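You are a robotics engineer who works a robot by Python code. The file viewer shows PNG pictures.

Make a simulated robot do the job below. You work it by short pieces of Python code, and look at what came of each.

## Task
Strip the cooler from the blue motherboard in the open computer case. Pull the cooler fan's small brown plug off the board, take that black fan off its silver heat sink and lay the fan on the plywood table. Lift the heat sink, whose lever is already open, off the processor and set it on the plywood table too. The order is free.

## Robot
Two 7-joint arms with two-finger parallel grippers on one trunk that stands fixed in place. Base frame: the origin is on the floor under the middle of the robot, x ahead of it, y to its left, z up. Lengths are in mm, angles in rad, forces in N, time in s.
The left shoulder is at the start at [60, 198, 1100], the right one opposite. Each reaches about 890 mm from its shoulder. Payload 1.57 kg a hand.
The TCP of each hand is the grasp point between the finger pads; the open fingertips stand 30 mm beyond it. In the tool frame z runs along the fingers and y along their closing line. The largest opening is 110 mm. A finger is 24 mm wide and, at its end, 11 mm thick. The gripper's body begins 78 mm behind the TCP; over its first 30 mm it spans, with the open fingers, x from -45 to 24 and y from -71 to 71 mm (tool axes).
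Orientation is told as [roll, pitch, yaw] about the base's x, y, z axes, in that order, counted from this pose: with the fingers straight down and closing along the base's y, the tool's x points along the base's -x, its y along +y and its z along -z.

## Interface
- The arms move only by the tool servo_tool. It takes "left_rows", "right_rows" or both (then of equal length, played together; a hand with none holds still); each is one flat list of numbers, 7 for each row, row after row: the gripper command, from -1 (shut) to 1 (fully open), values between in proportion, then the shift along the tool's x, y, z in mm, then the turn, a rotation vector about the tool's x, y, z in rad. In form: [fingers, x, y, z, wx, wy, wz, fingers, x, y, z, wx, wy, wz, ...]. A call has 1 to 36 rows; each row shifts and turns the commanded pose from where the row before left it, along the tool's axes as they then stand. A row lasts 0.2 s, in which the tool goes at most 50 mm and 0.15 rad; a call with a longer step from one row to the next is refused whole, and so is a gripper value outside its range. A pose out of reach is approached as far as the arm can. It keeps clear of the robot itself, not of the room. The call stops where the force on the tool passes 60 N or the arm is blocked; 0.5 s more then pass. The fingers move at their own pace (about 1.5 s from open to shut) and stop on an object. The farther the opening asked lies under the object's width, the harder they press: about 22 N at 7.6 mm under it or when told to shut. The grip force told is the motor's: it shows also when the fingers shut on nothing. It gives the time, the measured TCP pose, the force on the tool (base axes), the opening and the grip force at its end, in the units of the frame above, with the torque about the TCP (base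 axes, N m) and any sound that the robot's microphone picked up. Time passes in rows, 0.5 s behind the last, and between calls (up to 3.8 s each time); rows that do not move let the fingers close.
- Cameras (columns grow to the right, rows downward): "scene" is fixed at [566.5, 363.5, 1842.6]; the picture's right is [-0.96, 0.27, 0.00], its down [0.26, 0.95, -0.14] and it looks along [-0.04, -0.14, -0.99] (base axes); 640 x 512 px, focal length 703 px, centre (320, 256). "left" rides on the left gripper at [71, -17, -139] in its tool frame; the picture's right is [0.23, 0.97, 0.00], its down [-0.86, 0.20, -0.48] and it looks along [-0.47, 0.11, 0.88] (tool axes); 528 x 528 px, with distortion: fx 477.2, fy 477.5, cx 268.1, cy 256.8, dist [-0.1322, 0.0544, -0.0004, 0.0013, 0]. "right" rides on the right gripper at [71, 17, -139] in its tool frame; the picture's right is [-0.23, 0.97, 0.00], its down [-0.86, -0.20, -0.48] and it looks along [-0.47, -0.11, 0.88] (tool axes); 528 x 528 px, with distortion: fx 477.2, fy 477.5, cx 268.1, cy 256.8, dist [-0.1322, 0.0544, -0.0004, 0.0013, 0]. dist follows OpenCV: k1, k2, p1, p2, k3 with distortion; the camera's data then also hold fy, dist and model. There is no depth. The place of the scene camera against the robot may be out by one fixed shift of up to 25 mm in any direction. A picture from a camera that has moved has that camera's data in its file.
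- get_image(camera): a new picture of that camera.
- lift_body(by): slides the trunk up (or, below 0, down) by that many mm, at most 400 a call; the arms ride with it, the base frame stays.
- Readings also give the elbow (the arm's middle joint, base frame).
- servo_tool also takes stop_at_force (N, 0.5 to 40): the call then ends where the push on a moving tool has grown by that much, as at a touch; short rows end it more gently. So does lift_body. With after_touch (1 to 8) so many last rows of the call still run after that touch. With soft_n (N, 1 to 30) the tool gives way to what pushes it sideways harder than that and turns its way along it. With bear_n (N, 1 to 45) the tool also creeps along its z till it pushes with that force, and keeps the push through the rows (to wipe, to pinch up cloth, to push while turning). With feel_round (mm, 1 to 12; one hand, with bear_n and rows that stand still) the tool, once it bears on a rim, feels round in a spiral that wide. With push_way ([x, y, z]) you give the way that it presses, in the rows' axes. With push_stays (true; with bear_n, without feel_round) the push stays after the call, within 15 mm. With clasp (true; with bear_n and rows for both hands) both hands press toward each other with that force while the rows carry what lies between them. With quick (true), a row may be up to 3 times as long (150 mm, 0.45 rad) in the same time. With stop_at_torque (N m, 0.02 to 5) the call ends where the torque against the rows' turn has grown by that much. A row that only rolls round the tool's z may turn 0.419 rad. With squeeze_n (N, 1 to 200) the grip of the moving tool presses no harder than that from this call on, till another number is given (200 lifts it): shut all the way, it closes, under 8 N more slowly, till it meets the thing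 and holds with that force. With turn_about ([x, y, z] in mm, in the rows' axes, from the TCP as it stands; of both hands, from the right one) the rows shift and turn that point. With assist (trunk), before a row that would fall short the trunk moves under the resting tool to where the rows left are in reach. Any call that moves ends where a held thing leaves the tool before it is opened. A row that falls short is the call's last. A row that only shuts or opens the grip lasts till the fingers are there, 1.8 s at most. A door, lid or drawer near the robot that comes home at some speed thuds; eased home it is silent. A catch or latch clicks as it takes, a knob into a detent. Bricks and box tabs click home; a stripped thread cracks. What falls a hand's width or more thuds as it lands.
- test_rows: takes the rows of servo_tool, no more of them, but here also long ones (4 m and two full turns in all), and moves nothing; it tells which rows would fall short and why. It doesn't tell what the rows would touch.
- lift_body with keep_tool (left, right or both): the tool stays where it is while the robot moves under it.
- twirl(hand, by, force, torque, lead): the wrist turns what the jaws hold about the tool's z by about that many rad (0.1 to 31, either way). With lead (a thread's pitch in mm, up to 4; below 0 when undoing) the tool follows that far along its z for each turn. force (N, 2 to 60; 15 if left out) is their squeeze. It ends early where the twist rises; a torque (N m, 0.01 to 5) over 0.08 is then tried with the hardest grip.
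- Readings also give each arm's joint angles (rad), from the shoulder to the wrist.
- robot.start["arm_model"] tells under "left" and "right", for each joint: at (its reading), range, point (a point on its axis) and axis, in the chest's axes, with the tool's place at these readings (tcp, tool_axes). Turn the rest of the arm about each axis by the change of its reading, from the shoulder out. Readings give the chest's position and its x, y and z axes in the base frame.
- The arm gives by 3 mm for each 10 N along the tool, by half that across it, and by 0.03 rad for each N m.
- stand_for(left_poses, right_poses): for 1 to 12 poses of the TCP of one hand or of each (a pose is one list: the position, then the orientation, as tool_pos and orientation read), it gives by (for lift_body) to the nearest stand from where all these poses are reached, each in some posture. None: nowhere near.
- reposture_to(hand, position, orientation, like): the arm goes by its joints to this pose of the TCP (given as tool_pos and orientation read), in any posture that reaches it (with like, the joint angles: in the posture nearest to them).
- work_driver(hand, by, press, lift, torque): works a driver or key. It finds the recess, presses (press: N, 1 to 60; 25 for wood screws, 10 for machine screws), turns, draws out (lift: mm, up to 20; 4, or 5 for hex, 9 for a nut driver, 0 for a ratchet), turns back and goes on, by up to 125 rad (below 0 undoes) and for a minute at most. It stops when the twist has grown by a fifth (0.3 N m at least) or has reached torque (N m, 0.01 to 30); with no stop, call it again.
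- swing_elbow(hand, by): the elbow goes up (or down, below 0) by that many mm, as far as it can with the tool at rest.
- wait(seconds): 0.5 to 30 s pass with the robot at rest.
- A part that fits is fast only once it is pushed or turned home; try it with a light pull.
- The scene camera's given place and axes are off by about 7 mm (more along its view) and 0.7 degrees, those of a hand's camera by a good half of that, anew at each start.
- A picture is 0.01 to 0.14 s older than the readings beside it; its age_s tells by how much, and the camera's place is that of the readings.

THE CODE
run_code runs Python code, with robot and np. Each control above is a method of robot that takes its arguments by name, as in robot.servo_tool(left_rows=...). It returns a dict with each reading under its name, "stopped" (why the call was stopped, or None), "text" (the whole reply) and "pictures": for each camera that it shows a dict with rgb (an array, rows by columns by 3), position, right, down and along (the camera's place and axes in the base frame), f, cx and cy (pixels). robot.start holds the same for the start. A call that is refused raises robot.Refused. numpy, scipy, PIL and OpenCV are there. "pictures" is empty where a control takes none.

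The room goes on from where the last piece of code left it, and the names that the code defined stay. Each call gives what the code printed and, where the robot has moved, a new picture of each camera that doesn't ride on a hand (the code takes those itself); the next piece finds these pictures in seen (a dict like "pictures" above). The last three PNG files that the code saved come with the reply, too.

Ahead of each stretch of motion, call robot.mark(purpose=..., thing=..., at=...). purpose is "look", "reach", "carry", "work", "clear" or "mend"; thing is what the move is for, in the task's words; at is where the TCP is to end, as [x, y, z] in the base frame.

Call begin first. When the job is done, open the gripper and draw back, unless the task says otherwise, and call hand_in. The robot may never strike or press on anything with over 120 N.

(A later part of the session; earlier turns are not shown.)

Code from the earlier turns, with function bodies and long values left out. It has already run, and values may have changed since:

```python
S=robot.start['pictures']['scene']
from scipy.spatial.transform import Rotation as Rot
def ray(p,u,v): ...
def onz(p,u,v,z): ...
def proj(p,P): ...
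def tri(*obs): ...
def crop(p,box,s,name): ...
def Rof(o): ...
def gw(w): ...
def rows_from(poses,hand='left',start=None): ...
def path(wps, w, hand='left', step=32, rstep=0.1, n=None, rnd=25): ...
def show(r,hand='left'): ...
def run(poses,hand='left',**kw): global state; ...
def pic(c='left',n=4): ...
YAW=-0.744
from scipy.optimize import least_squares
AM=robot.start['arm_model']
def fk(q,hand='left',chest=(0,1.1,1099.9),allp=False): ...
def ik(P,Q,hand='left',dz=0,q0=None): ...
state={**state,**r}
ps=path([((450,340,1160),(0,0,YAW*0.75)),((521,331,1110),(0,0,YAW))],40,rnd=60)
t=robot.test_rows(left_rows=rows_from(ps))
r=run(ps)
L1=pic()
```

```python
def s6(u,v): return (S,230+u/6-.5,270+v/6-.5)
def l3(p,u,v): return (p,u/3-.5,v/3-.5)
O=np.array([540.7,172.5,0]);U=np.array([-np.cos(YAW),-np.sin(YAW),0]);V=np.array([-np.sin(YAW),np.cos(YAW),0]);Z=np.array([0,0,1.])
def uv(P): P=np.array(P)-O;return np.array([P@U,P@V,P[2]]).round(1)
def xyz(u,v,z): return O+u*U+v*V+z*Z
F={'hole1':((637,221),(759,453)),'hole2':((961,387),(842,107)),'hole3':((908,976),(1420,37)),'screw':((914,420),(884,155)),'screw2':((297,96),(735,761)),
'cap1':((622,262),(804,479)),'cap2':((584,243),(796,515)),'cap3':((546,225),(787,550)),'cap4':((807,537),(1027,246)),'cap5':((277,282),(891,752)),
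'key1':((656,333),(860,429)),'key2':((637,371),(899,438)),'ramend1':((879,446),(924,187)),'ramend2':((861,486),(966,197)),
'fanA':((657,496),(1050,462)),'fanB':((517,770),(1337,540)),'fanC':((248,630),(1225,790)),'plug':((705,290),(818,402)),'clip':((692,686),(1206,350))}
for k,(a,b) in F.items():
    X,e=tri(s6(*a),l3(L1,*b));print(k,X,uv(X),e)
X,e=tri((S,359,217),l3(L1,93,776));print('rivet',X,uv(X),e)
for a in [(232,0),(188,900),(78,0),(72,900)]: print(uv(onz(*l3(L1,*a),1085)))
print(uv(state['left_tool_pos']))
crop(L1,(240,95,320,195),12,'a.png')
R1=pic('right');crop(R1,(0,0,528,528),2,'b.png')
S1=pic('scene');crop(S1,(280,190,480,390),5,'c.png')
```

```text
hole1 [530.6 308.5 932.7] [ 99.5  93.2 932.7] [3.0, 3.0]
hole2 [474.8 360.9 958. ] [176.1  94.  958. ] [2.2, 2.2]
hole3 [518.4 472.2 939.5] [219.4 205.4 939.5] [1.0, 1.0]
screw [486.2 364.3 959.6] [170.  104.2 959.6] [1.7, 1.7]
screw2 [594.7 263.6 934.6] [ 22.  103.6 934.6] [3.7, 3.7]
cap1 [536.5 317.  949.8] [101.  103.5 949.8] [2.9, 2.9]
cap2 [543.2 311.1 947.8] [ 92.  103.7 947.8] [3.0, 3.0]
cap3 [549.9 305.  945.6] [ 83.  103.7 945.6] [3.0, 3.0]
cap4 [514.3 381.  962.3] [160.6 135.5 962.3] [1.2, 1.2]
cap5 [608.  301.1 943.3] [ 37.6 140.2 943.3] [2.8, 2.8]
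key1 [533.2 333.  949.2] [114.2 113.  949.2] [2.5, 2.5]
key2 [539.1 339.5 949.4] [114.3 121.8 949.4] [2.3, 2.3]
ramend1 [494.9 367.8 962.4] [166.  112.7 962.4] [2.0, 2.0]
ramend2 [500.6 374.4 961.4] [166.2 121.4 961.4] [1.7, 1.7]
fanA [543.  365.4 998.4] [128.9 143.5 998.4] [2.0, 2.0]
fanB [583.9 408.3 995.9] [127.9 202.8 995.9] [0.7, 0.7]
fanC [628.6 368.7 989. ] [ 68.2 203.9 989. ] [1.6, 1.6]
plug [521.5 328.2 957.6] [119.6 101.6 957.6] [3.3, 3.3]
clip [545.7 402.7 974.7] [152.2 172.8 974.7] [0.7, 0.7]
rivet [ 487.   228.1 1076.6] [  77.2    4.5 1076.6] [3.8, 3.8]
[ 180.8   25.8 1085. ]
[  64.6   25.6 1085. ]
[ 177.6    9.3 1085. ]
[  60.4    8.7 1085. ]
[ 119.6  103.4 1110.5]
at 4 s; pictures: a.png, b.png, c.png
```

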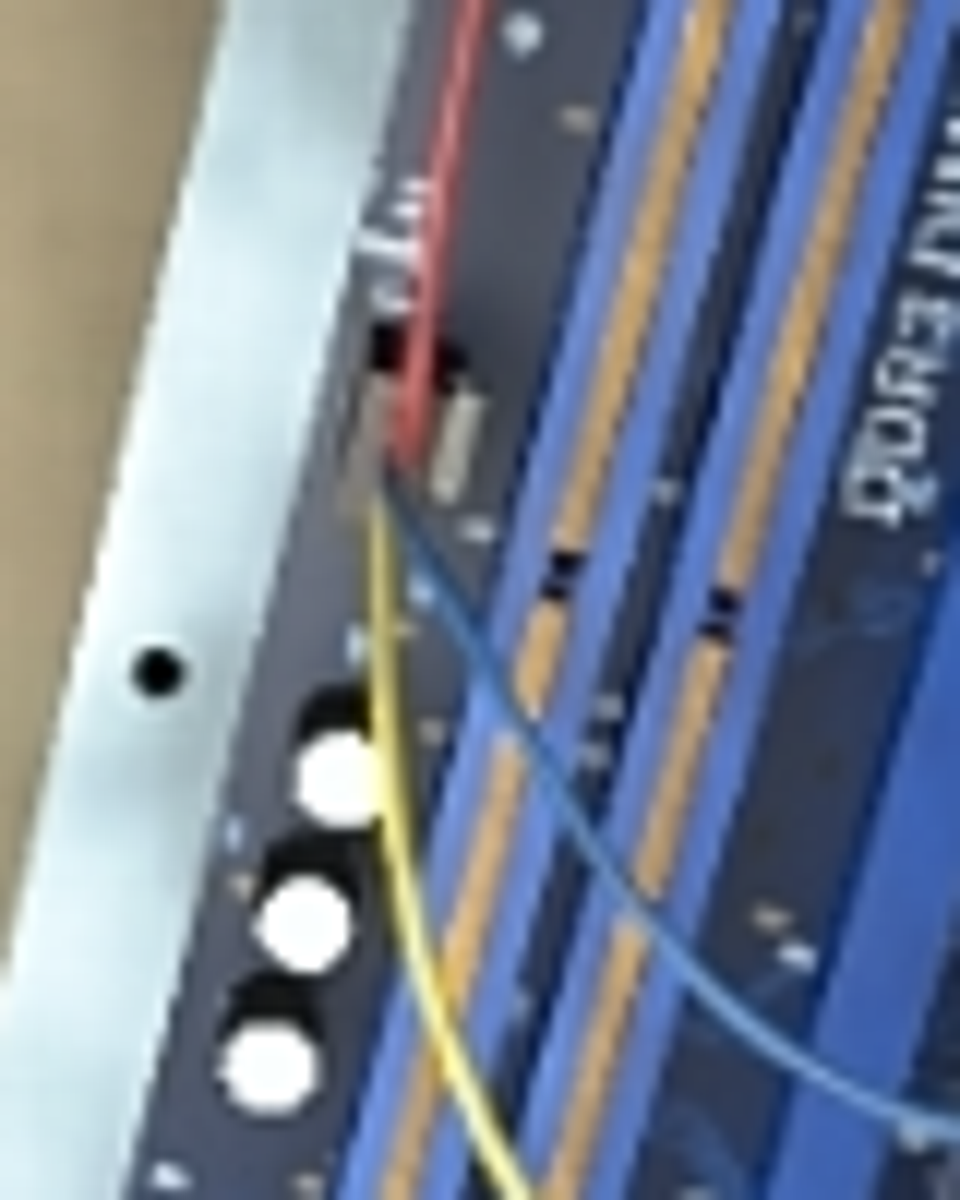

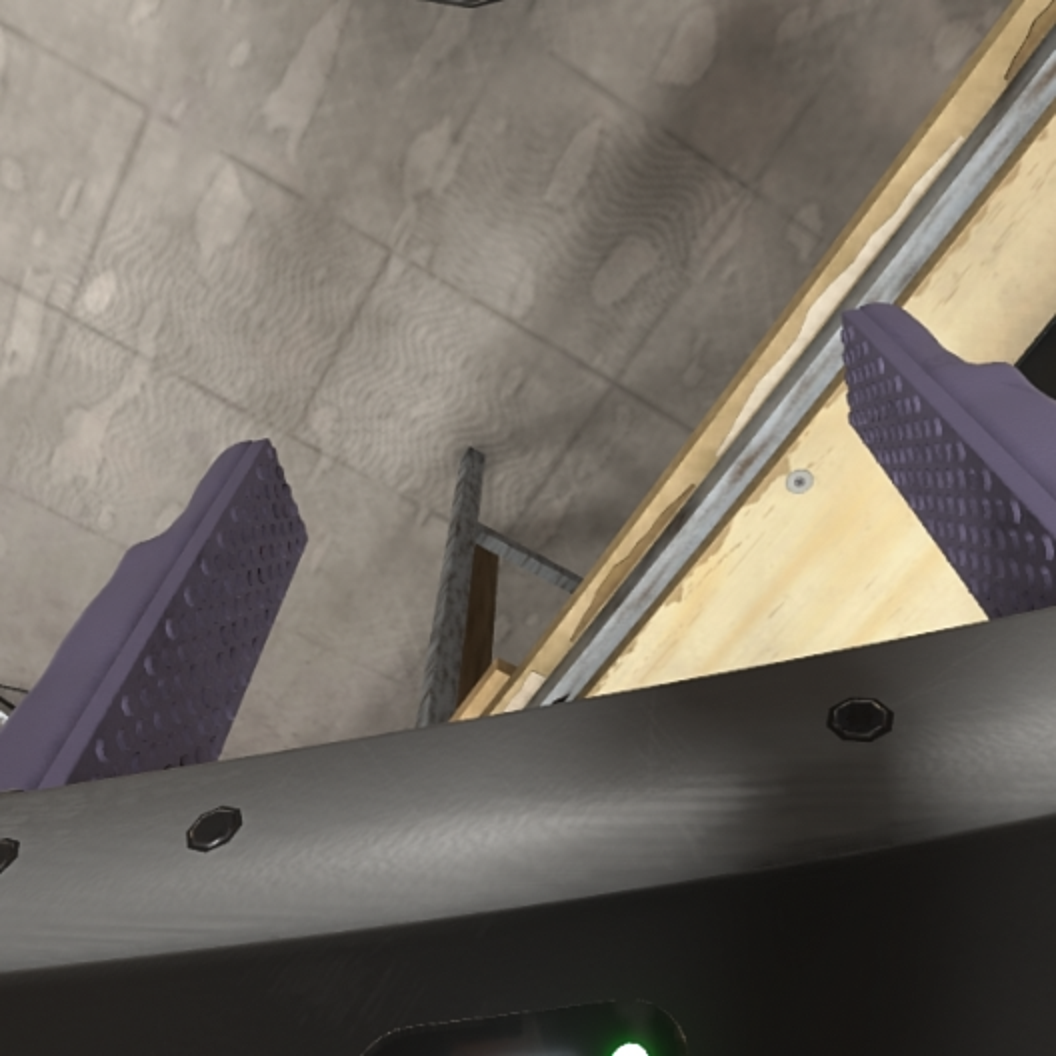

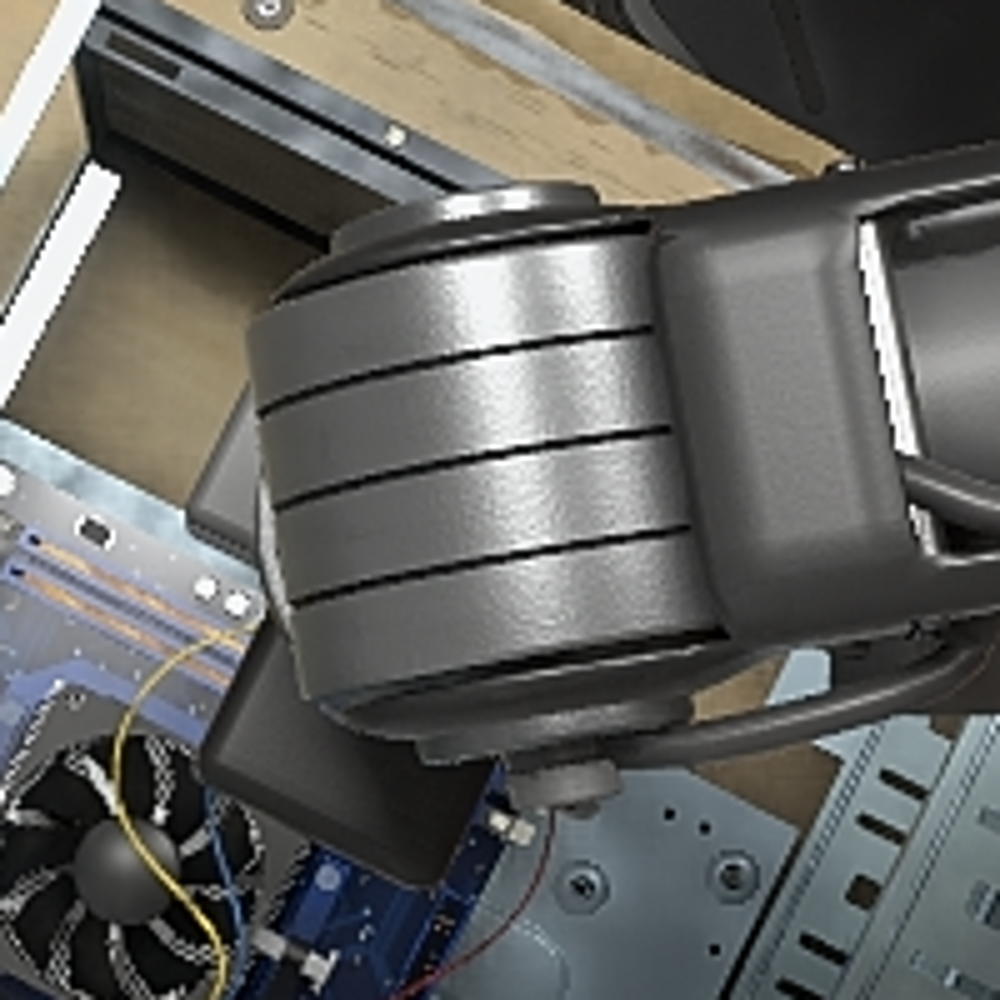

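```python
print([uv(onz(S1,a,b,z)) for a,b in [(320,343),(367,368)] for z in (1190,1220)])
robot.mark(purpose='reach',thing="cooler fan's small brown plug",at=xyz(119.6,103,1030).tolist())
r=run(path([(xyz(119.6,103,1030),(0,0,YAW))],24,n=7))
L2=pic();crop(L2,(0,0,528,400),3,'a.png');print(uv(state['left_tool_pos']))
c=proj(L2,xyz(119.6,102,955)).astype(int);print(c);crop(L2,(c[0]-40,c[1]-45,c[0]+40,c[1]+45),12,'b.png')
```

```text
[array([ 104.3,  146.2, 1190. ]), array([ 104.6,  146.8, 1220. ]), array([ 153. ,  146.8, 1190. ]), array([ 151.1,  147.3, 1220. ])]
stopped None t 6.0 {'tool_pos': [520.2, 330.1, 1030.4], 'orientation': [0.001, 0.003, -0.749], 'force': [0.3, -0.1, -0.1], 'torque': [0.01, 0.0, 0.01], 'width': 23.8, 'gripper_force': 0.0, 'joint angles': [0.611, 0.419, 0.572, 1.625, -0.625, 1.201, -0.586], 'elbow': [195.1, 358.1, 1367.3]} {}
[ 121.8  102.1 1030.4]
[266 180]
at 6 s; pictures: scene, a.png, b.png
```

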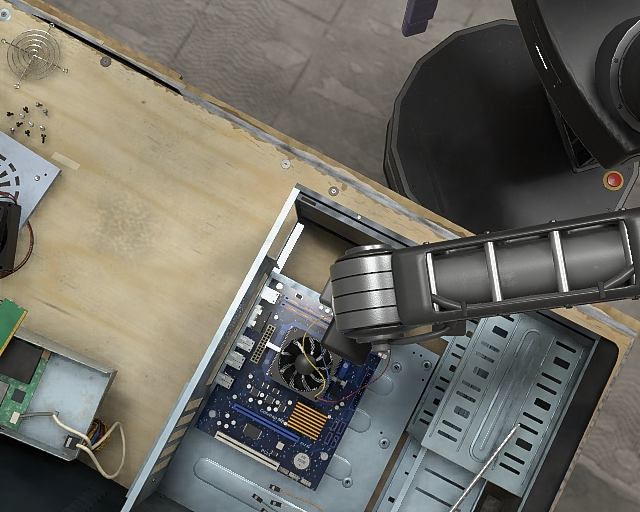

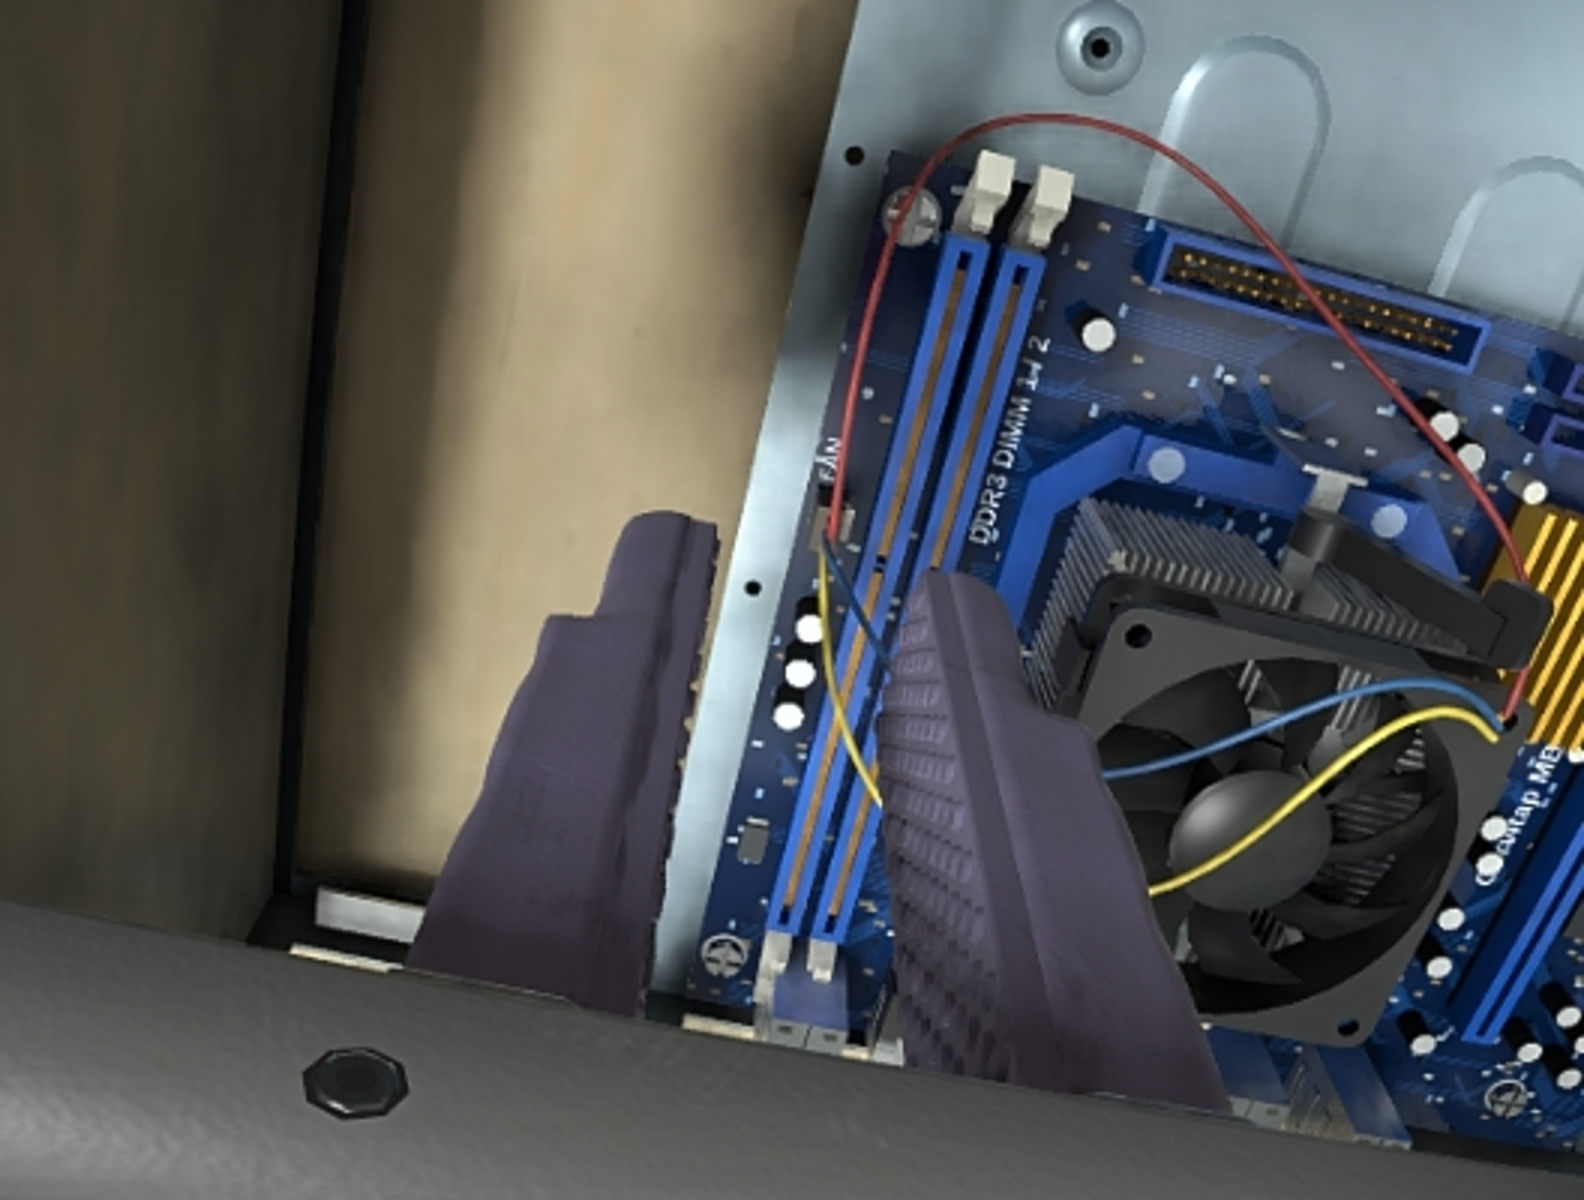

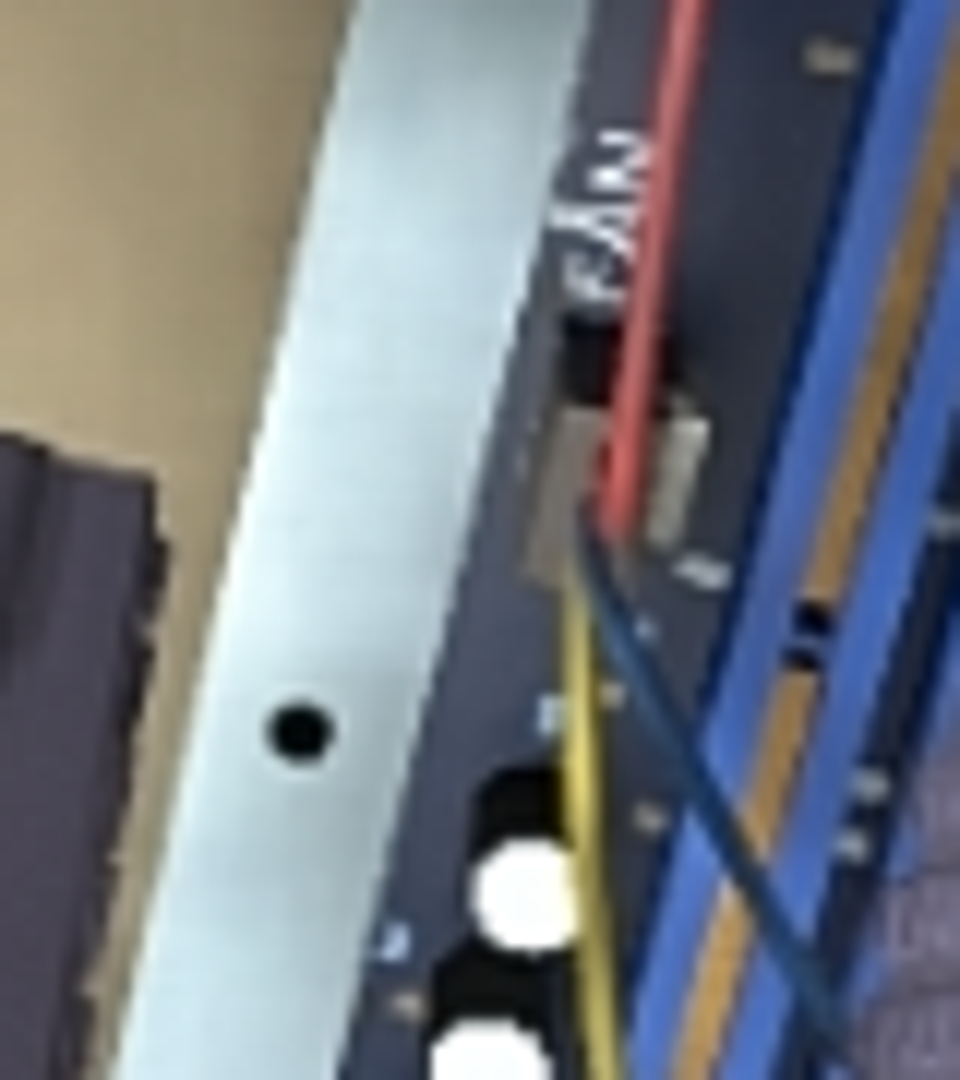

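```python
def toolpose_from_cam(p,hand):
    s=1 if hand=='left' else -1
    Rc=np.array([p['right'],p['down'],p['along']]).T
    return Rc
F2={'hole1':(753,588),'hole2':(855,155),'screw':(912,217),'screw2':(726,957),'cap1':(811,628),'cap2':(800,672),'cap3':(789,715),'cap4':(1098,334),
'key1':(881,564),'ramend1':(963,260),'ramend2':(1020,273),'fanA':(1138,635),'fanB':(1509,722),'fanC':(1347,1027),'plug':(826,530),'clip':(1334,476)}
views={'S':(S,'scene'),'L0':(left0,'left'),'L1':(L1,'left'),'L2':(L2,'left'),'R0':(right0,'right'),'R1':(R1,'right')}
obs=[]
for k,(a,b) in F.items():
    obs+=[(k,'S',s6(*a)[1:]),(k,'L1',l3(L1,*b)[1:])]
    if k in F2: obs.append((k,'L2',l3(L2,*F2[k])[1:]))
def p3(u,v): return (u/3-.5,v/3-.5)
def p2(u,v): return (u/2-.5,v/2-.5)
obs+=[('boss','S',s6(997,586)[1:]),('boss','L1',p3(1030,25)),('boss','L2',p3(1100,47)),
('chip','S',s6(414,157)[1:]),('chip','L1',p3(758,663)),('chip','L2',p3(753,843)),
('rivet','S',p2(718,434)),('rivet','L1',p3(93,776)),
('tscrew','S',p2(571,328)),('tscrew','R0',p2(821,520)),('tscrew','R1',p2(800,481)),
('rivet2','S',(538.3,307.5)),('rivet2','L0',p2(528,571)),
('cap6','S',s6(596,880)[1:]),('cap6','L1',p3(1374,375)),('cap6','L2',p3(1534,492)),
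('screw3','S',p2(424,828)),('screw3','L1',p3(1381,899)),('screw3','L2',p3(1506,1098))]
same=[('hole1','hole2','hole3'),('screw','screw2','screw3'),('cap1','cap2','cap3'),('key1','key2','ramend1','ramend2'),('fanA','fanB','fanC'),('rivet','rivet2')]
camT=dict(left0);camT['position']=np.array([71,-17,-139.])
Rn=Rot.from_matrix(np.array([[0.2272,0.9738,0],[-0.8555,0.1996,-0.4778],[-0.4653,0.1086,0.8785]]).T).as_matrix()
camT['right'],camT['down'],camT['along']=Rn.T
tips=[(-23.8,p3(717,523)),(23.8,p3(930,570)),(-39.7,p3(654,511)),(39.7,p3(990,586)),(-110.1,p2(245,302)),(110.1,p2(835,429))]
def adj(p,x):
    R=Rot.from_matrix(np.array([p['right'],p['down'],p['along']]).T).as_matrix();q=dict(p)
    q['position']=p['position']+R@x[:3];R=R@Rot.from_rotvec(x[3:]).as_matrix();q['right'],q['down'],q['along']=R.T;return q
def BA(extra=None):
    names=sorted({o[0] for o in obs});vn=list(views)
    X0=np.array([tri(*[(views[v][0],*px) for k,v,px in obs if k==n])[0] for n in names])
    def unpack(x):
        M={'scene':x[:6],'left':x[6:12],'right':x[12:18]};t=x[18:21];D=x[21:21+6*len(vn)].reshape(-1,6);P=dict(zip(names,x[21+6*len(vn):].reshape(-1,3)))
        return M,t,D,P,{v:adj(views[v][0],M[views[v][1]]+D[i]) for i,v in enumerate(vn)}
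    def f(x):
        M,t,D,P,C=unpack(x);r=[]
        for k,v,px in obs: r+=list((proj(C[v],P[k])-px)/0.35)
        for g in same: r+=[(P[k][2]-P[g[0]][2])/0.2 for k in g[1:]]
        r+=list(M['scene']/[12,12,15,.01,.01,.01])+list(M['left']/[3,3,3,.006,.006,.006])+list(M['right']/[3,3,3,.006,.006,.006])
        r+=list((D/[.5,.5,.5,.0015,.0015,.0015]).ravel())
        c=adj(camT,M['left'])
        for w,px in tips: r+=list((proj(c,[t[0],w/2+np.sign(w)*t[1],t[2]])-px)/1.0)
        r+=[(t[0]-7)/4,t[1]/1.5,(t[2]-30)/.7]
        if extra: r+=extra(P)
        return np.array(r)
    s=least_squares(f,np.r_[np.zeros(18),7,0,30,np.zeros(6*len(vn)),X0.ravel()],x_scale='jac',loss='soft_l1')
    print('cost',s.cost,len(s.fun),np.abs(s.fun).max())
    return unpack(s.x)
M,t,D,P,C=BA()
print(M,t,D)
for k in P: print(k,P[k],uv(P[k]))
```

```text
cost 22.31729898800047 227 2.975986457466726
{'scene': array([-5.268,  3.035, -1.583, -0.004, -0.004,  0.006]), 'left': array([ 0.527, -0.064,  1.744, -0.004,  0.002,  0.003]), 'right': array([-0.157,  0.401,  0.13 , -0.002, -0.001, -0.   ])} [12.152  1.549 29.933] [[-0.008  0.005 -0.002 -0.    -0.     0.   ]
 [ 0.026 -0.095  0.006  0.     0.    -0.   ]
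 [ 0.316  0.106  0.461 -0.     0.001  0.   ]
 [-0.273 -0.032 -0.498 -0.    -0.001 -0.   ]
 [ 0.227 -0.205 -0.061  0.001  0.001 -0.   ]
 [-0.233  0.219  0.065 -0.001 -0.001  0.   ]]
boss [485.609 406.623 911.688] [199.1 134.9 911.7]
cap1 [545.581 317.429 928.808] [ 94.6 109.9 928.8]
cap2 [552.177 311.417 928.806] [ 85.6 110.  928.8]
cap3 [558.734 305.302 928.796] [ 76.7 109.9 928.8]
cap4 [523.482 384.698 929.12 ] [156.4 144.5 929.1]
cap5 [618.45  301.34  928.302] [ 30.  147.5 928.3]
cap6 [586.624 442.076 928.676] [148.8 229.4 928.7]
chip [582.863 282.9   921.936] [ 43.7 109.8 921.9]
clip [556.243 406.977 949.967] [147.4 183.  950. ]
fanA [553.334 367.862 975.044] [123.  152.3 975. ]
fanB [595.827 412.917 975.076] [122.3 214.2 975.1]
fanC [639.967 370.702 974.977] [ 61.2 213.1 975. ]
hole1 [539.25  308.599 911.795] [ 93.2  99.2 911.8]
hole2 [480.77  363.294 911.793] [173.3  99.8 911.8]
hole3 [527.742 480.974 911.791] [218.4 218.2 911.8]
key1 [542.382 333.818 925.546] [108.  119.8 925.5]
key2 [548.627 340.586 925.548] [108.  129.  925.5]
plug [530.409 329.19  930.88 ] [113.7 108.3 930.9]
ramend1 [502.581 370.804 925.539] [162.3 120.1 925.5]
ramend2 [508.931 377.913 925.553] [162.5 129.6 925.6]
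rivet [ 492.701  229.189 1072.784] [  73.7    9.2 1072.8]
rivet2 [ 332.101  380.183 1072.796] [ 294.1   11.5 1072.8]
screw [493.044 366.713 921.761] [166.6 110.6 921.8]
screw2 [604.12  263.491 921.77 ] [ 15.  109.9 921.8]
screw3 [730.9   398.13  921.769] [ 12.9 294.8 921.8]
tscrew [551.935 100.49  903.409] [-57.  -45.4 903.4]
at 6 s; pictures: none, as the robot has not moved
```

```python
def c12(u,v): return (226+u/12-.5,135+v/12-.5)
print('base',uv(onz(C['L2'],*c12(565,315),920)))
for z in (928,930,932,934):
    print(z,[uv(onz(C['L2'],*c12(*a),z)) for a in [(558,405),(655,420),(525,575),(622,595)]],[uv(onz(C['L2'],*c12(*a),z)) for a in [(690,422),(662,548)]])
print([uv(onz(C['L1'],*p3(*a),1073)) for a in [(232,0),(188,900)]])
print(uv(fk(state['left_joint angles'],chest=np.array(state['chest position']))[0]),state['chest position'],state['chest axes'])
robot.mark(purpose='reach',thing="cooler fan's small brown plug",at=xyz(114,108.3,976).tolist())
r=run(path([(xyz(114.5,108.3,976),(0,0,YAW))],18,n=6))
L3=pic();crop(L3,(0,0,528,400),3,'a.png');print(uv(state['left_tool_pos']))
c=proj(L3,P['plug']).astype(int);print(c);crop(L3,(c[0]-50,c[1]-45,c[0]+50,c[1]+45),12,'b.png')
```

```text
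base [118.4 106.2 920. ]
928 [array([116.8, 106.1, 928. ]), array([117. , 110.4, 928. ]), array([108.9, 106.5, 928. ]), array([108.9, 110.8, 928. ])] [array([117.3, 111.9, 928. ]), array([111.4, 112. , 928. ])]
930 [array([117.4, 106. , 930. ]), array([117.7, 110.2, 930. ]), array([109.6, 106.3, 930. ]), array([109.6, 110.6, 930. ])] [array([117.9, 111.7, 930. ]), array([112.1, 111.8, 930. ])]
932 [array([118. , 105.8, 932. ]), array([118.3, 110. , 932. ]), array([110.3, 106.1, 932. ]), array([110.3, 110.4, 932. ])] [array([118.5, 111.5, 932. ]), array([112.8, 111.6, 932. ])]
934 [array([118.7, 105.6, 934. ]), array([118.9, 109.8, 934. ]), array([111. , 105.9, 934. ]), array([111. , 110.2, 934. ])] [array([119.2, 111.2, 934. ]), array([113.4, 111.4, 934. ])]
[array([ 178.8,   24. , 1073. ]), array([  55.3,   23.5, 1073. ])]
[ 120.6  101.9 1031.6] [2.9, 0.9, 1139.7] [[1.0, 0.0, -0.0015], [0.0, 1.0, -0.0009], [0.0015, 0.0009, 1.0]]
stopped None t 7.5 {'tool_pos': [530.0, 332.1, 976.4], 'orientation': [0.001, 0.005, -0.749], 'force': [-0.2, -0.5, 0.2], 'torque': [0.02, 0.0, -0.01], 'width': 17.8, 'gripper_force': 0.3, 'joint angles': [0.599, 0.52, 0.52, 1.634, -0.688, 1.101, -0.553], 'elbow': [218.3, 367.7, 1348.0]} {}
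[116.  110.2 976.4]
[262 203]
at 8 s; pictures: scene, a.png, b.png
```

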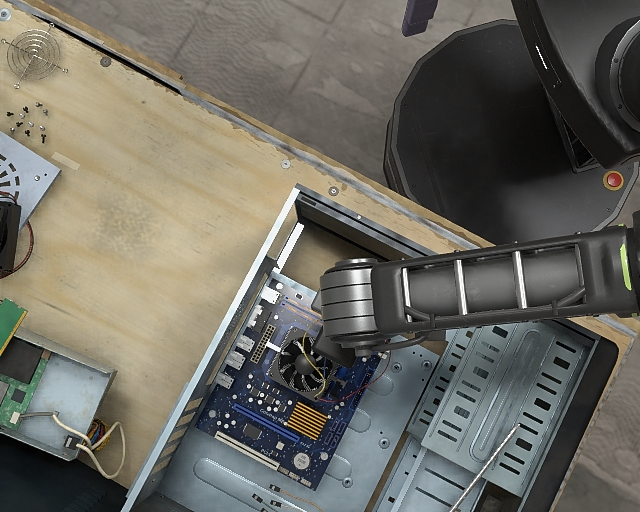

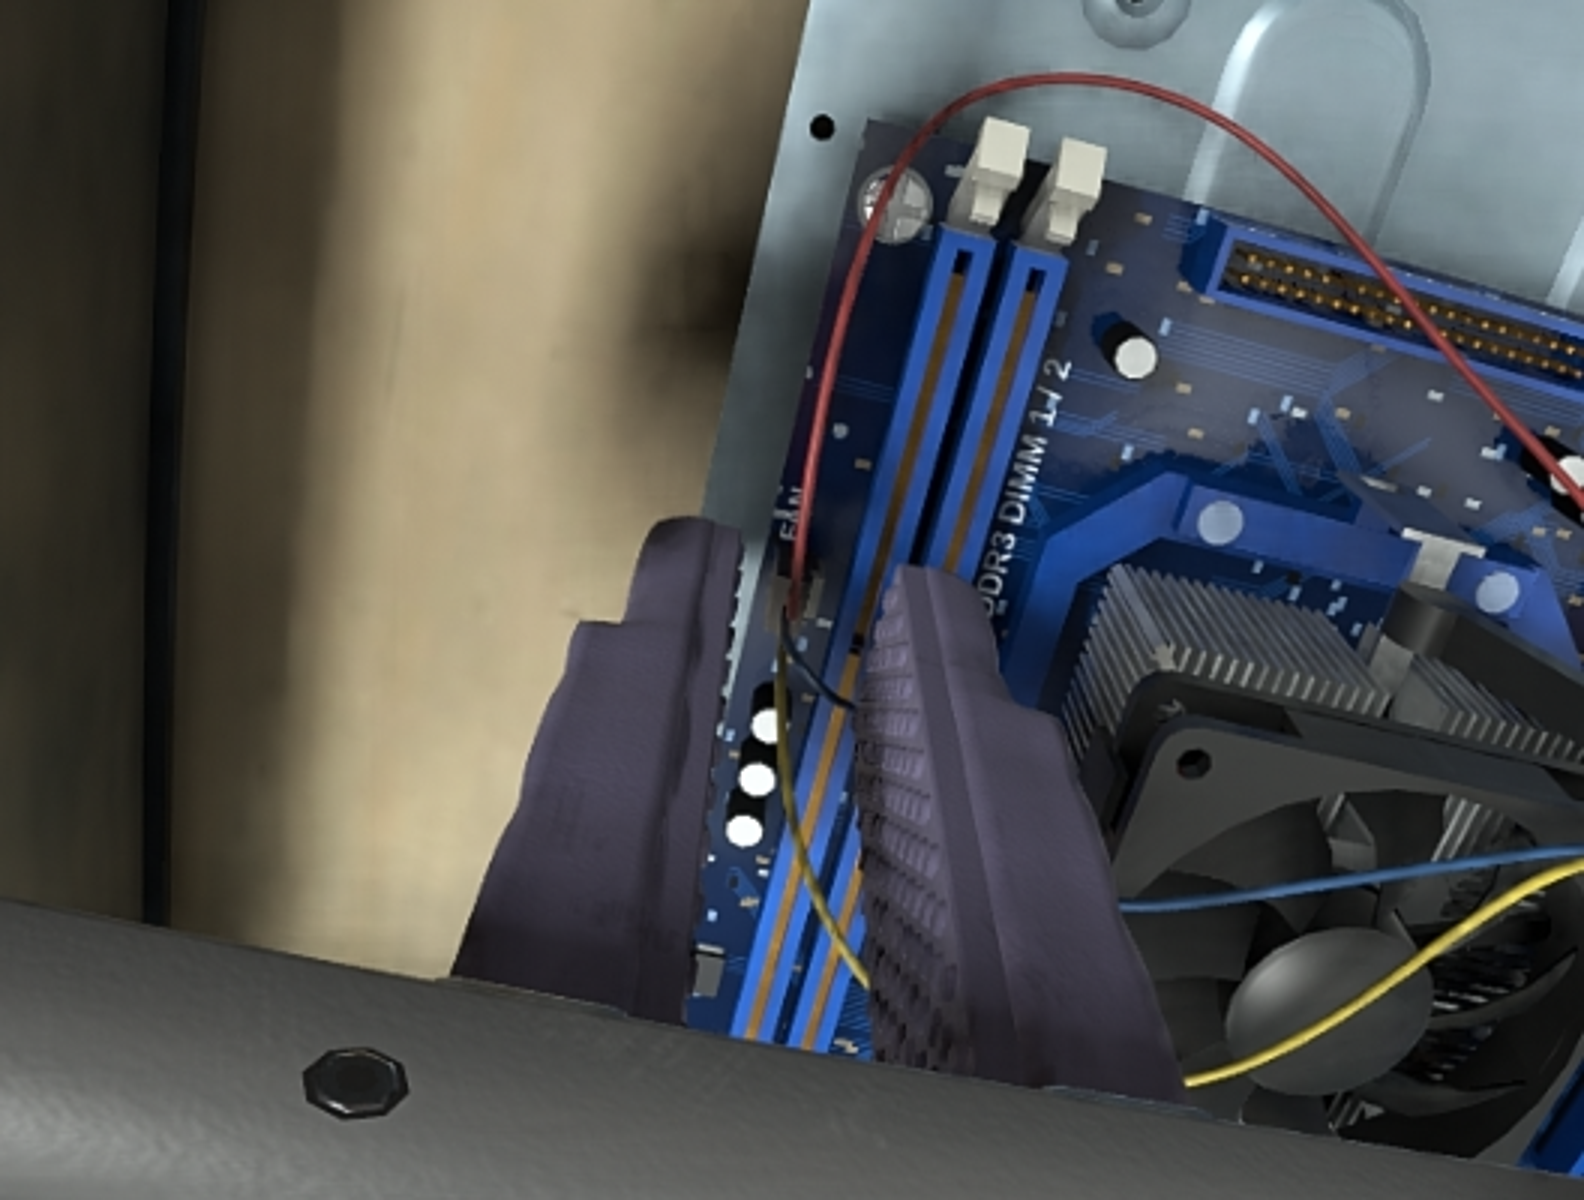

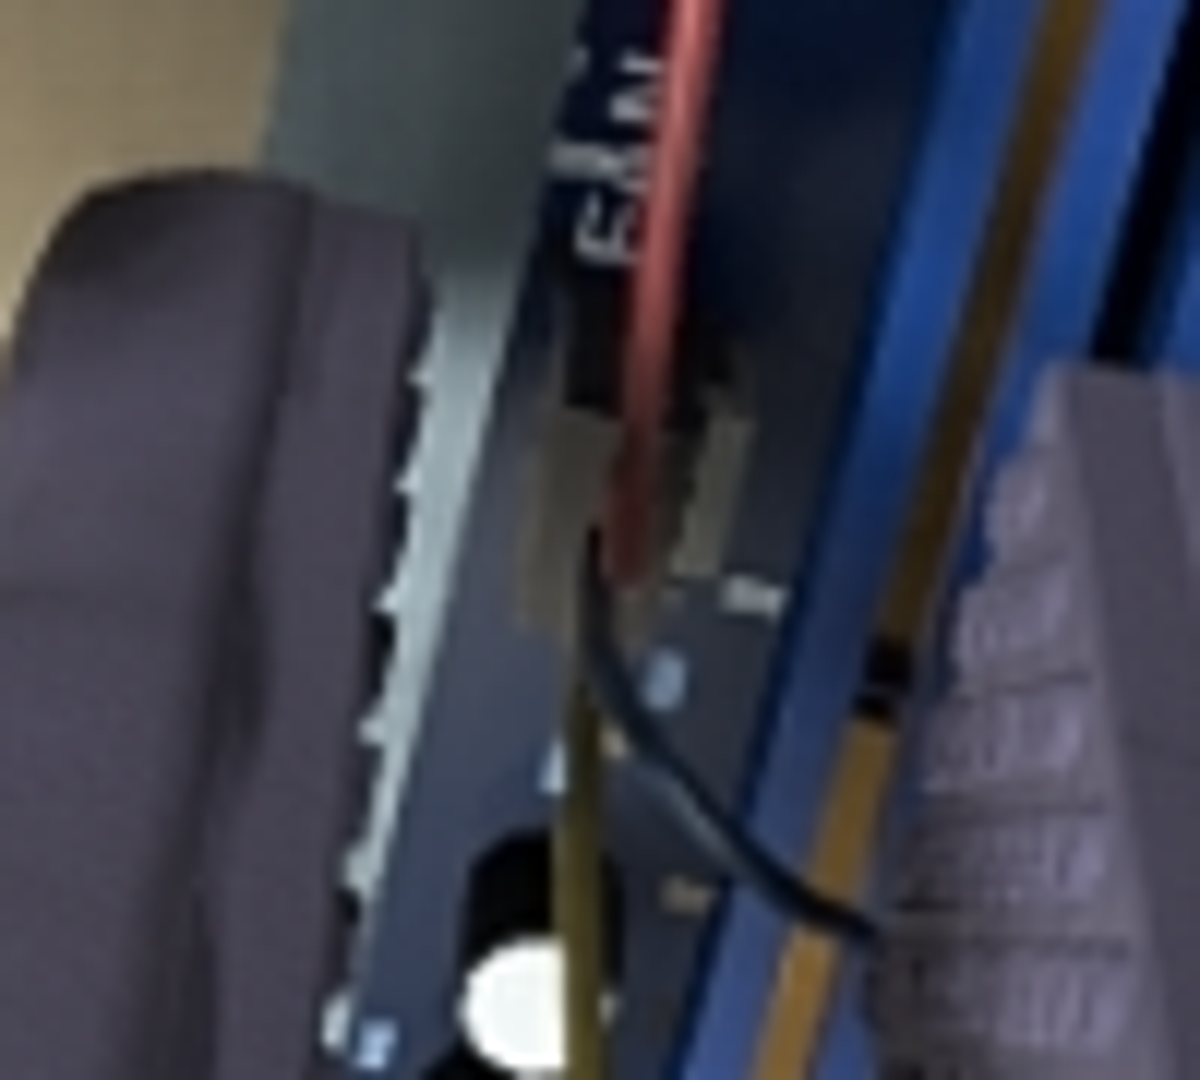

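```python
views['L3']=(L3,'left')
for k,a in {'hole2':(822,127),'screw':(895,205),'cap2':(757,778),'cap3':(744,830),'cap4':(1135,357),'key1':(857,644),'ramend1':(961,262),'ramend2':(1035,280),'fanA':(1193,764)}.items(): obs.append((k,'L3',p3(*a)))
obs=[o for o in obs if o[0]!='plug']
def d12(u,v): return (212+u/12-.5,158+v/12-.5)
for k,a,b in [('smd1',c12(702,573),d12(752,597)),('smd2',c12(650,818),d12(686,895)),('smd3',c12(829,55),p3(863,464)),('smd4',p3(1138,359),p3(1184,388)),('smd5',p3(1083,265),p3(1114,268)),('smd6',p3(1338,365),p3(1436,395)),('pl1',c12(558,405),d12(556,405)),('pl2',c12(525,575),d12(516,620)),('tab',c12(676,485),d12(714,494)),('pin1',p3(1166,465),p3(1220,522)),('pin2',p3(1389,520),p3(1497,592))]:
    obs+=[(k,'L2',a),(k,'L3',b)]
same+=[('smd1','smd2','smd3','smd4','smd5','smd6'),('pl1','pl2'),('pin1','pin2')]
tips+=[(-17.8,d12(420,222)),(17.8,d12(1062,365))]
M,t,D,P,C=BA()
print(M,t,D)
for k in P: print(k,uv(P[k]))
def intool(X,cam):
    c=adj(camT,M['left']);Rw=np.array([cam['right'],cam['down'],cam['along']]);Rt=np.array([c['right'],c['down'],c['along']])
    return c['position']+Rt.T@(Rw@(X-cam['position']))
zb=P['smd1'][2]
print('base',uv(onz(C['L3'],*d12(568,270),zb)))
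for h in (8,10,12,14):
    X=onz(C['L3'],*d12(600,527),zb+h);print(h,uv(X),intool(X,C['L3']),uv(onz(C['L3'],*d12(556,405),zb+h)),'tab',uv(onz(C['L3'],*d12(714,494),zb+h)))
print(intool(P['key1'],C['L3']))
```

```text
cost 23.455864596993933 300 3.036753204102557
{'scene': array([-5.286,  3.385, -2.189, -0.004, -0.004,  0.006]), 'left': array([ 0.569, -0.208,  2.051, -0.004,  0.002,  0.003]), 'right': array([-0.237,  0.513,  0.158, -0.002, -0.002, -0.   ])} [12.239  1.441 29.924] [[-0.008  0.006 -0.002 -0.    -0.     0.   ]
 [ 0.048 -0.132  0.008  0.     0.    -0.   ]
 [ 0.459  0.141  0.529 -0.     0.001  0.   ]
 [-0.12  -0.057 -0.338 -0.    -0.    -0.   ]
 [ 0.223 -0.205 -0.06   0.001  0.001 -0.   ]
 [-0.232  0.223  0.065 -0.001 -0.001  0.   ]
 [-0.207  0.028 -0.098 -0.    -0.001  0.   ]]
boss [199.1 135.4 910.9]
cap1 [ 94.4 110.4 928. ]
cap2 [ 85.4 110.4 928. ]
cap3 [ 76.4 110.4 928. ]
cap4 [156.3 144.9 928.1]
cap5 [ 29.8 148.  927.5]
cap6 [148.7 230.  927.9]
chip [ 43.5 110.2 921.1]
clip [147.3 183.5 949.2]
fanA [122.9 152.7 974.3]
fanB [122.2 214.8 974.4]
fanC [ 61.  213.6 974.3]
hole1 [ 93.   99.6 911. ]
hole2 [173.2 100.1 911. ]
hole3 [218.5 218.7 911. ]
key1 [107.9 120.2 924.6]
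key2 [107.8 129.5 924.6]
pin1 [137.7 163.4 927.9]
pin2 [137.5 206.  927.9]
pl1 [117.6 106.2 930. ]
pl2 [109.7 106.6 930. ]
ramend1 [162.2 120.5 924.6]
ramend2 [162.3 130.2 924.6]
rivet [  73.5    9.5 1072.3]
rivet2 [ 294.2   11.7 1072.3]
screw [166.6 111.  921. ]
screw2 [ 14.7 110.4 921. ]
screw3 [ 12.6 295.6 921. ]
smd1 [107.5 115.5 918.3]
smd2 [ 95.2 115.9 918.3]
smd3 [132.  115.4 918.3]
smd4 [152.3 155.6 918.3]
smd5 [165.3 141.3 918.3]
smd6 [159.9 190.5 918.3]
tab [112.3 113.  921.4]
tscrew [-57.5 -45.1 902.9]
base [118.3 106.3 918.3]
8 [112.1 108.9 926.3] [-3.532 -1.371 48.087] [116.2 106.5 926.3] tab [114.2 112.5 926.3]
10 [112.9 108.8 928.3] [-2.735 -1.532 46.09 ] [117.  106.3 928.3] tab [115.  112.3 928.3]
12 [113.7 108.6 930.3] [-1.938 -1.692 44.092] [117.7 106.2 930.3] tab [115.7 112.1 930.3]
14 [114.5 108.4 932.3] [-1.141 -1.853 42.095] [118.4 106.1 932.3] tab [116.5 111.9 932.3]
[-7.74   9.938 49.739]
at 8 s; pictures: none, as the robot has not moved
```

```python
def raw(rows,**kw):
    global state
    r=robot.servo_tool(left_rows=[float(x) for row in rows for x in row],**kw);state={**state,**r};show(r);print(uv(state['left_tool_pos']));return r
robot.mark(purpose='reach',thing="cooler fan's small brown plug",at=xyz(114.5,108.5,958.5).tolist())
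g=gw(18)
r=raw([[g,-.7,-.8,5,0,0,0],[g,-.7,-.8,5,0,0,0],[g,0,0,4,0,0,0],[g,0,0,2.5,0,0,0],[g,0,0,1.3,0,0,0]],stop_at_force=4)
if not r['stopped']:
    r=raw([[-1,0,0,0,0,0,0]]*3)
    print(r['text'])
L4=pic();crop(L4,(170,130,370,330),6,'a.png')
```

```text
stopped stopped in row 3 (left hand): the force on the tool changed by as much as was asked; the commanded pose now lies on the row's line, as far along as the tool got t 8.9 {'tool_pos': [529.5, 328.8, 970.8], 'orientation': [0.003, 0.003, -0.749], 'force': [0.7, 0.6, 0.8], 'torque': [-0.01, -0.06, 0.0], 'width': 18.3, 'gripper_force': 0.1, 'joint angles': [0.593, 0.525, 0.515, 1.642, -0.693, 1.087, -0.545], 'elbow': [222.8, 365.3, 1344.7]} {}
[114.1 107.4 970.8]
at 9 s; pictures: scene, a.png
```

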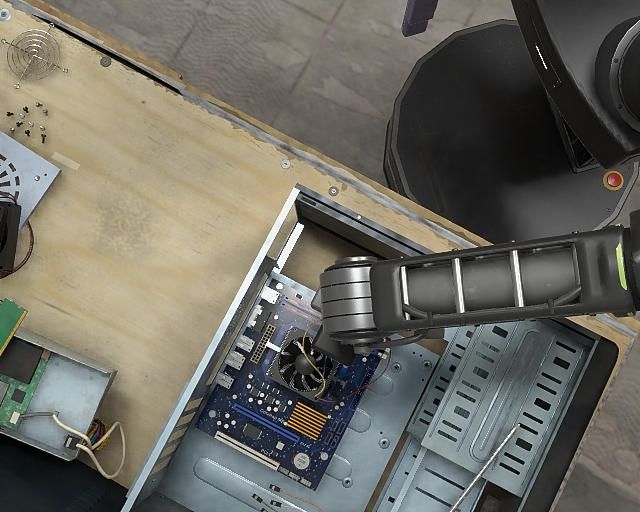

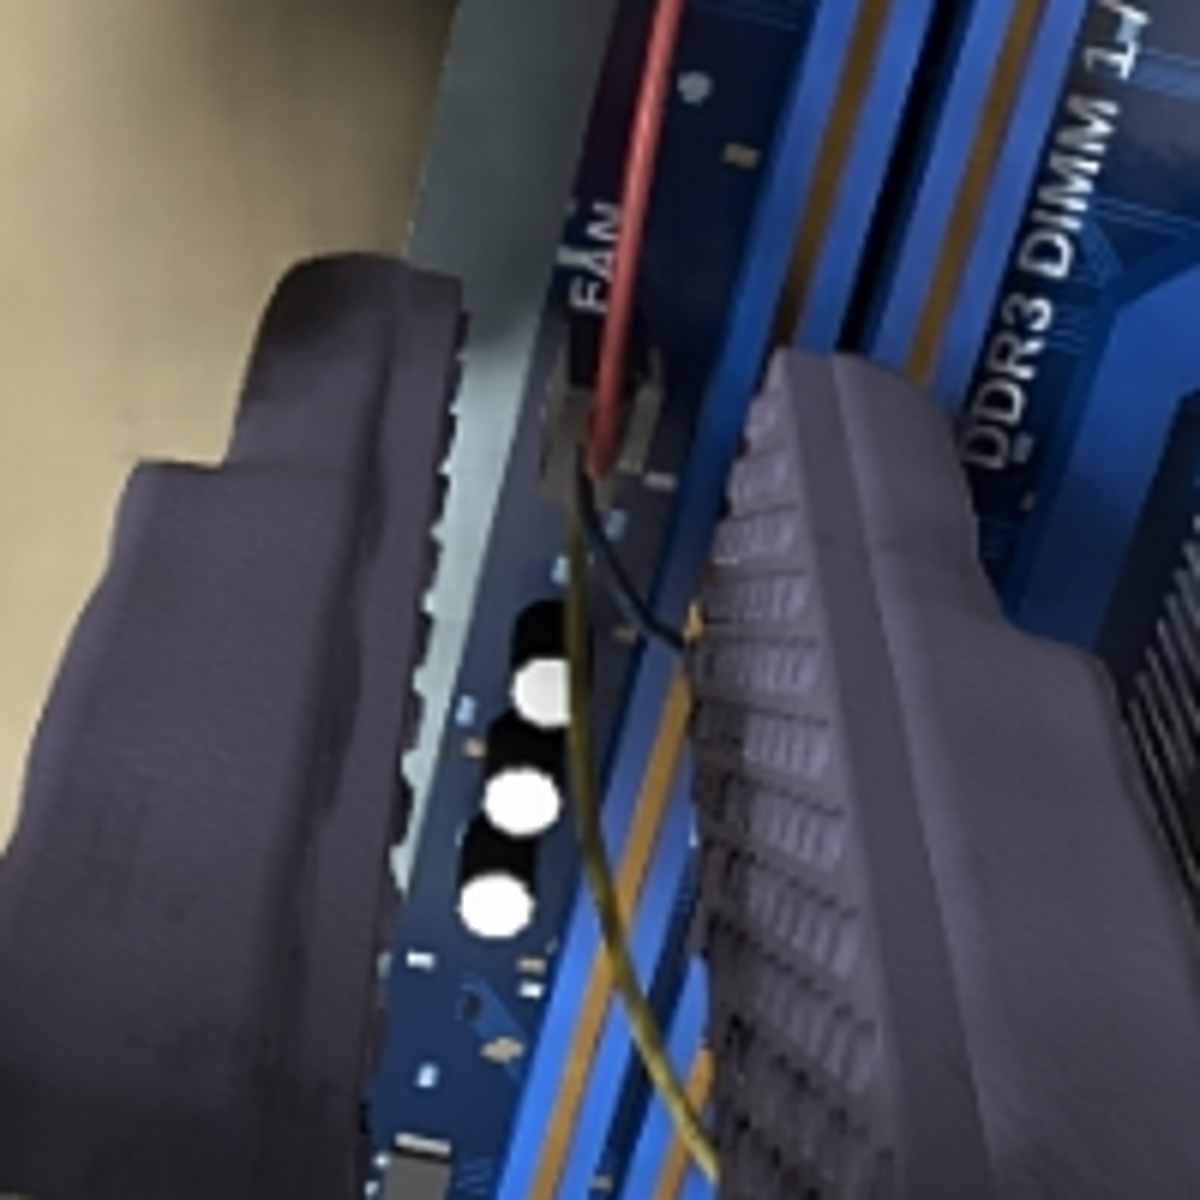

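```python
def pnp(p,pairs):
    def f(x):
        c=adj(p,M['left']+x);return np.r_[np.concatenate([(proj(c,P[k])-px)/.35 for k,px in pairs]),x/[1,1,1,.002,.002,.002]]
    s=least_squares(f,np.zeros(6),x_scale='jac');print('pnp',s.x,s.cost);return adj(p,M['left']+s.x)
def e6(u,v): return (170+u/6-.5,130+v/6-.5)
c4=pnp(L4,[('cap2',e6(522,800)),('cap3',e6(496,905)),('smd1',e6(659,480)),('smd2',e6(625,632)),('smd3',e6(741,154))])
PL=xyz(114.2,108.5,931.5)
a=intool(PL,c4);k=intool(P['key1'],c4);print(a,k)
dz=k[2]-1.5-30
r=raw([[g,a[0]/2,a[1]/2,dz*.25,0,0,0]]*2+[[g,0,0,dz*f,0,0,0] for f in (.2,.15,.1,.05)],stop_at_force=8)
L5=pic();crop(L5,(170,130,370,330),6,'a.png')
```

```text
pnp [ 0.548 -0.523  0.774  0.     0.001  0.   ] 1.5887510591440004
[ 0.051  0.069 37.679] [-6.207 11.814 44.561]
stopped None t 10.5 {'tool_pos': [531.1, 327.8, 958.7], 'orientation': [0.004, 0.001, -0.747], 'force': [0.8, 2.4, 4.6], 'torque': [0.04, -0.05, 0.06], 'width': 18.3, 'gripper_force': 0.4, 'joint angles': [0.592, 0.541, 0.503, 1.649, -0.705, 1.063, -0.534], 'elbow': [222.8, 367.2, 1339.2]} {}
[112.2 107.8 958.7]
at 11 s; pictures: scene, a.png
```

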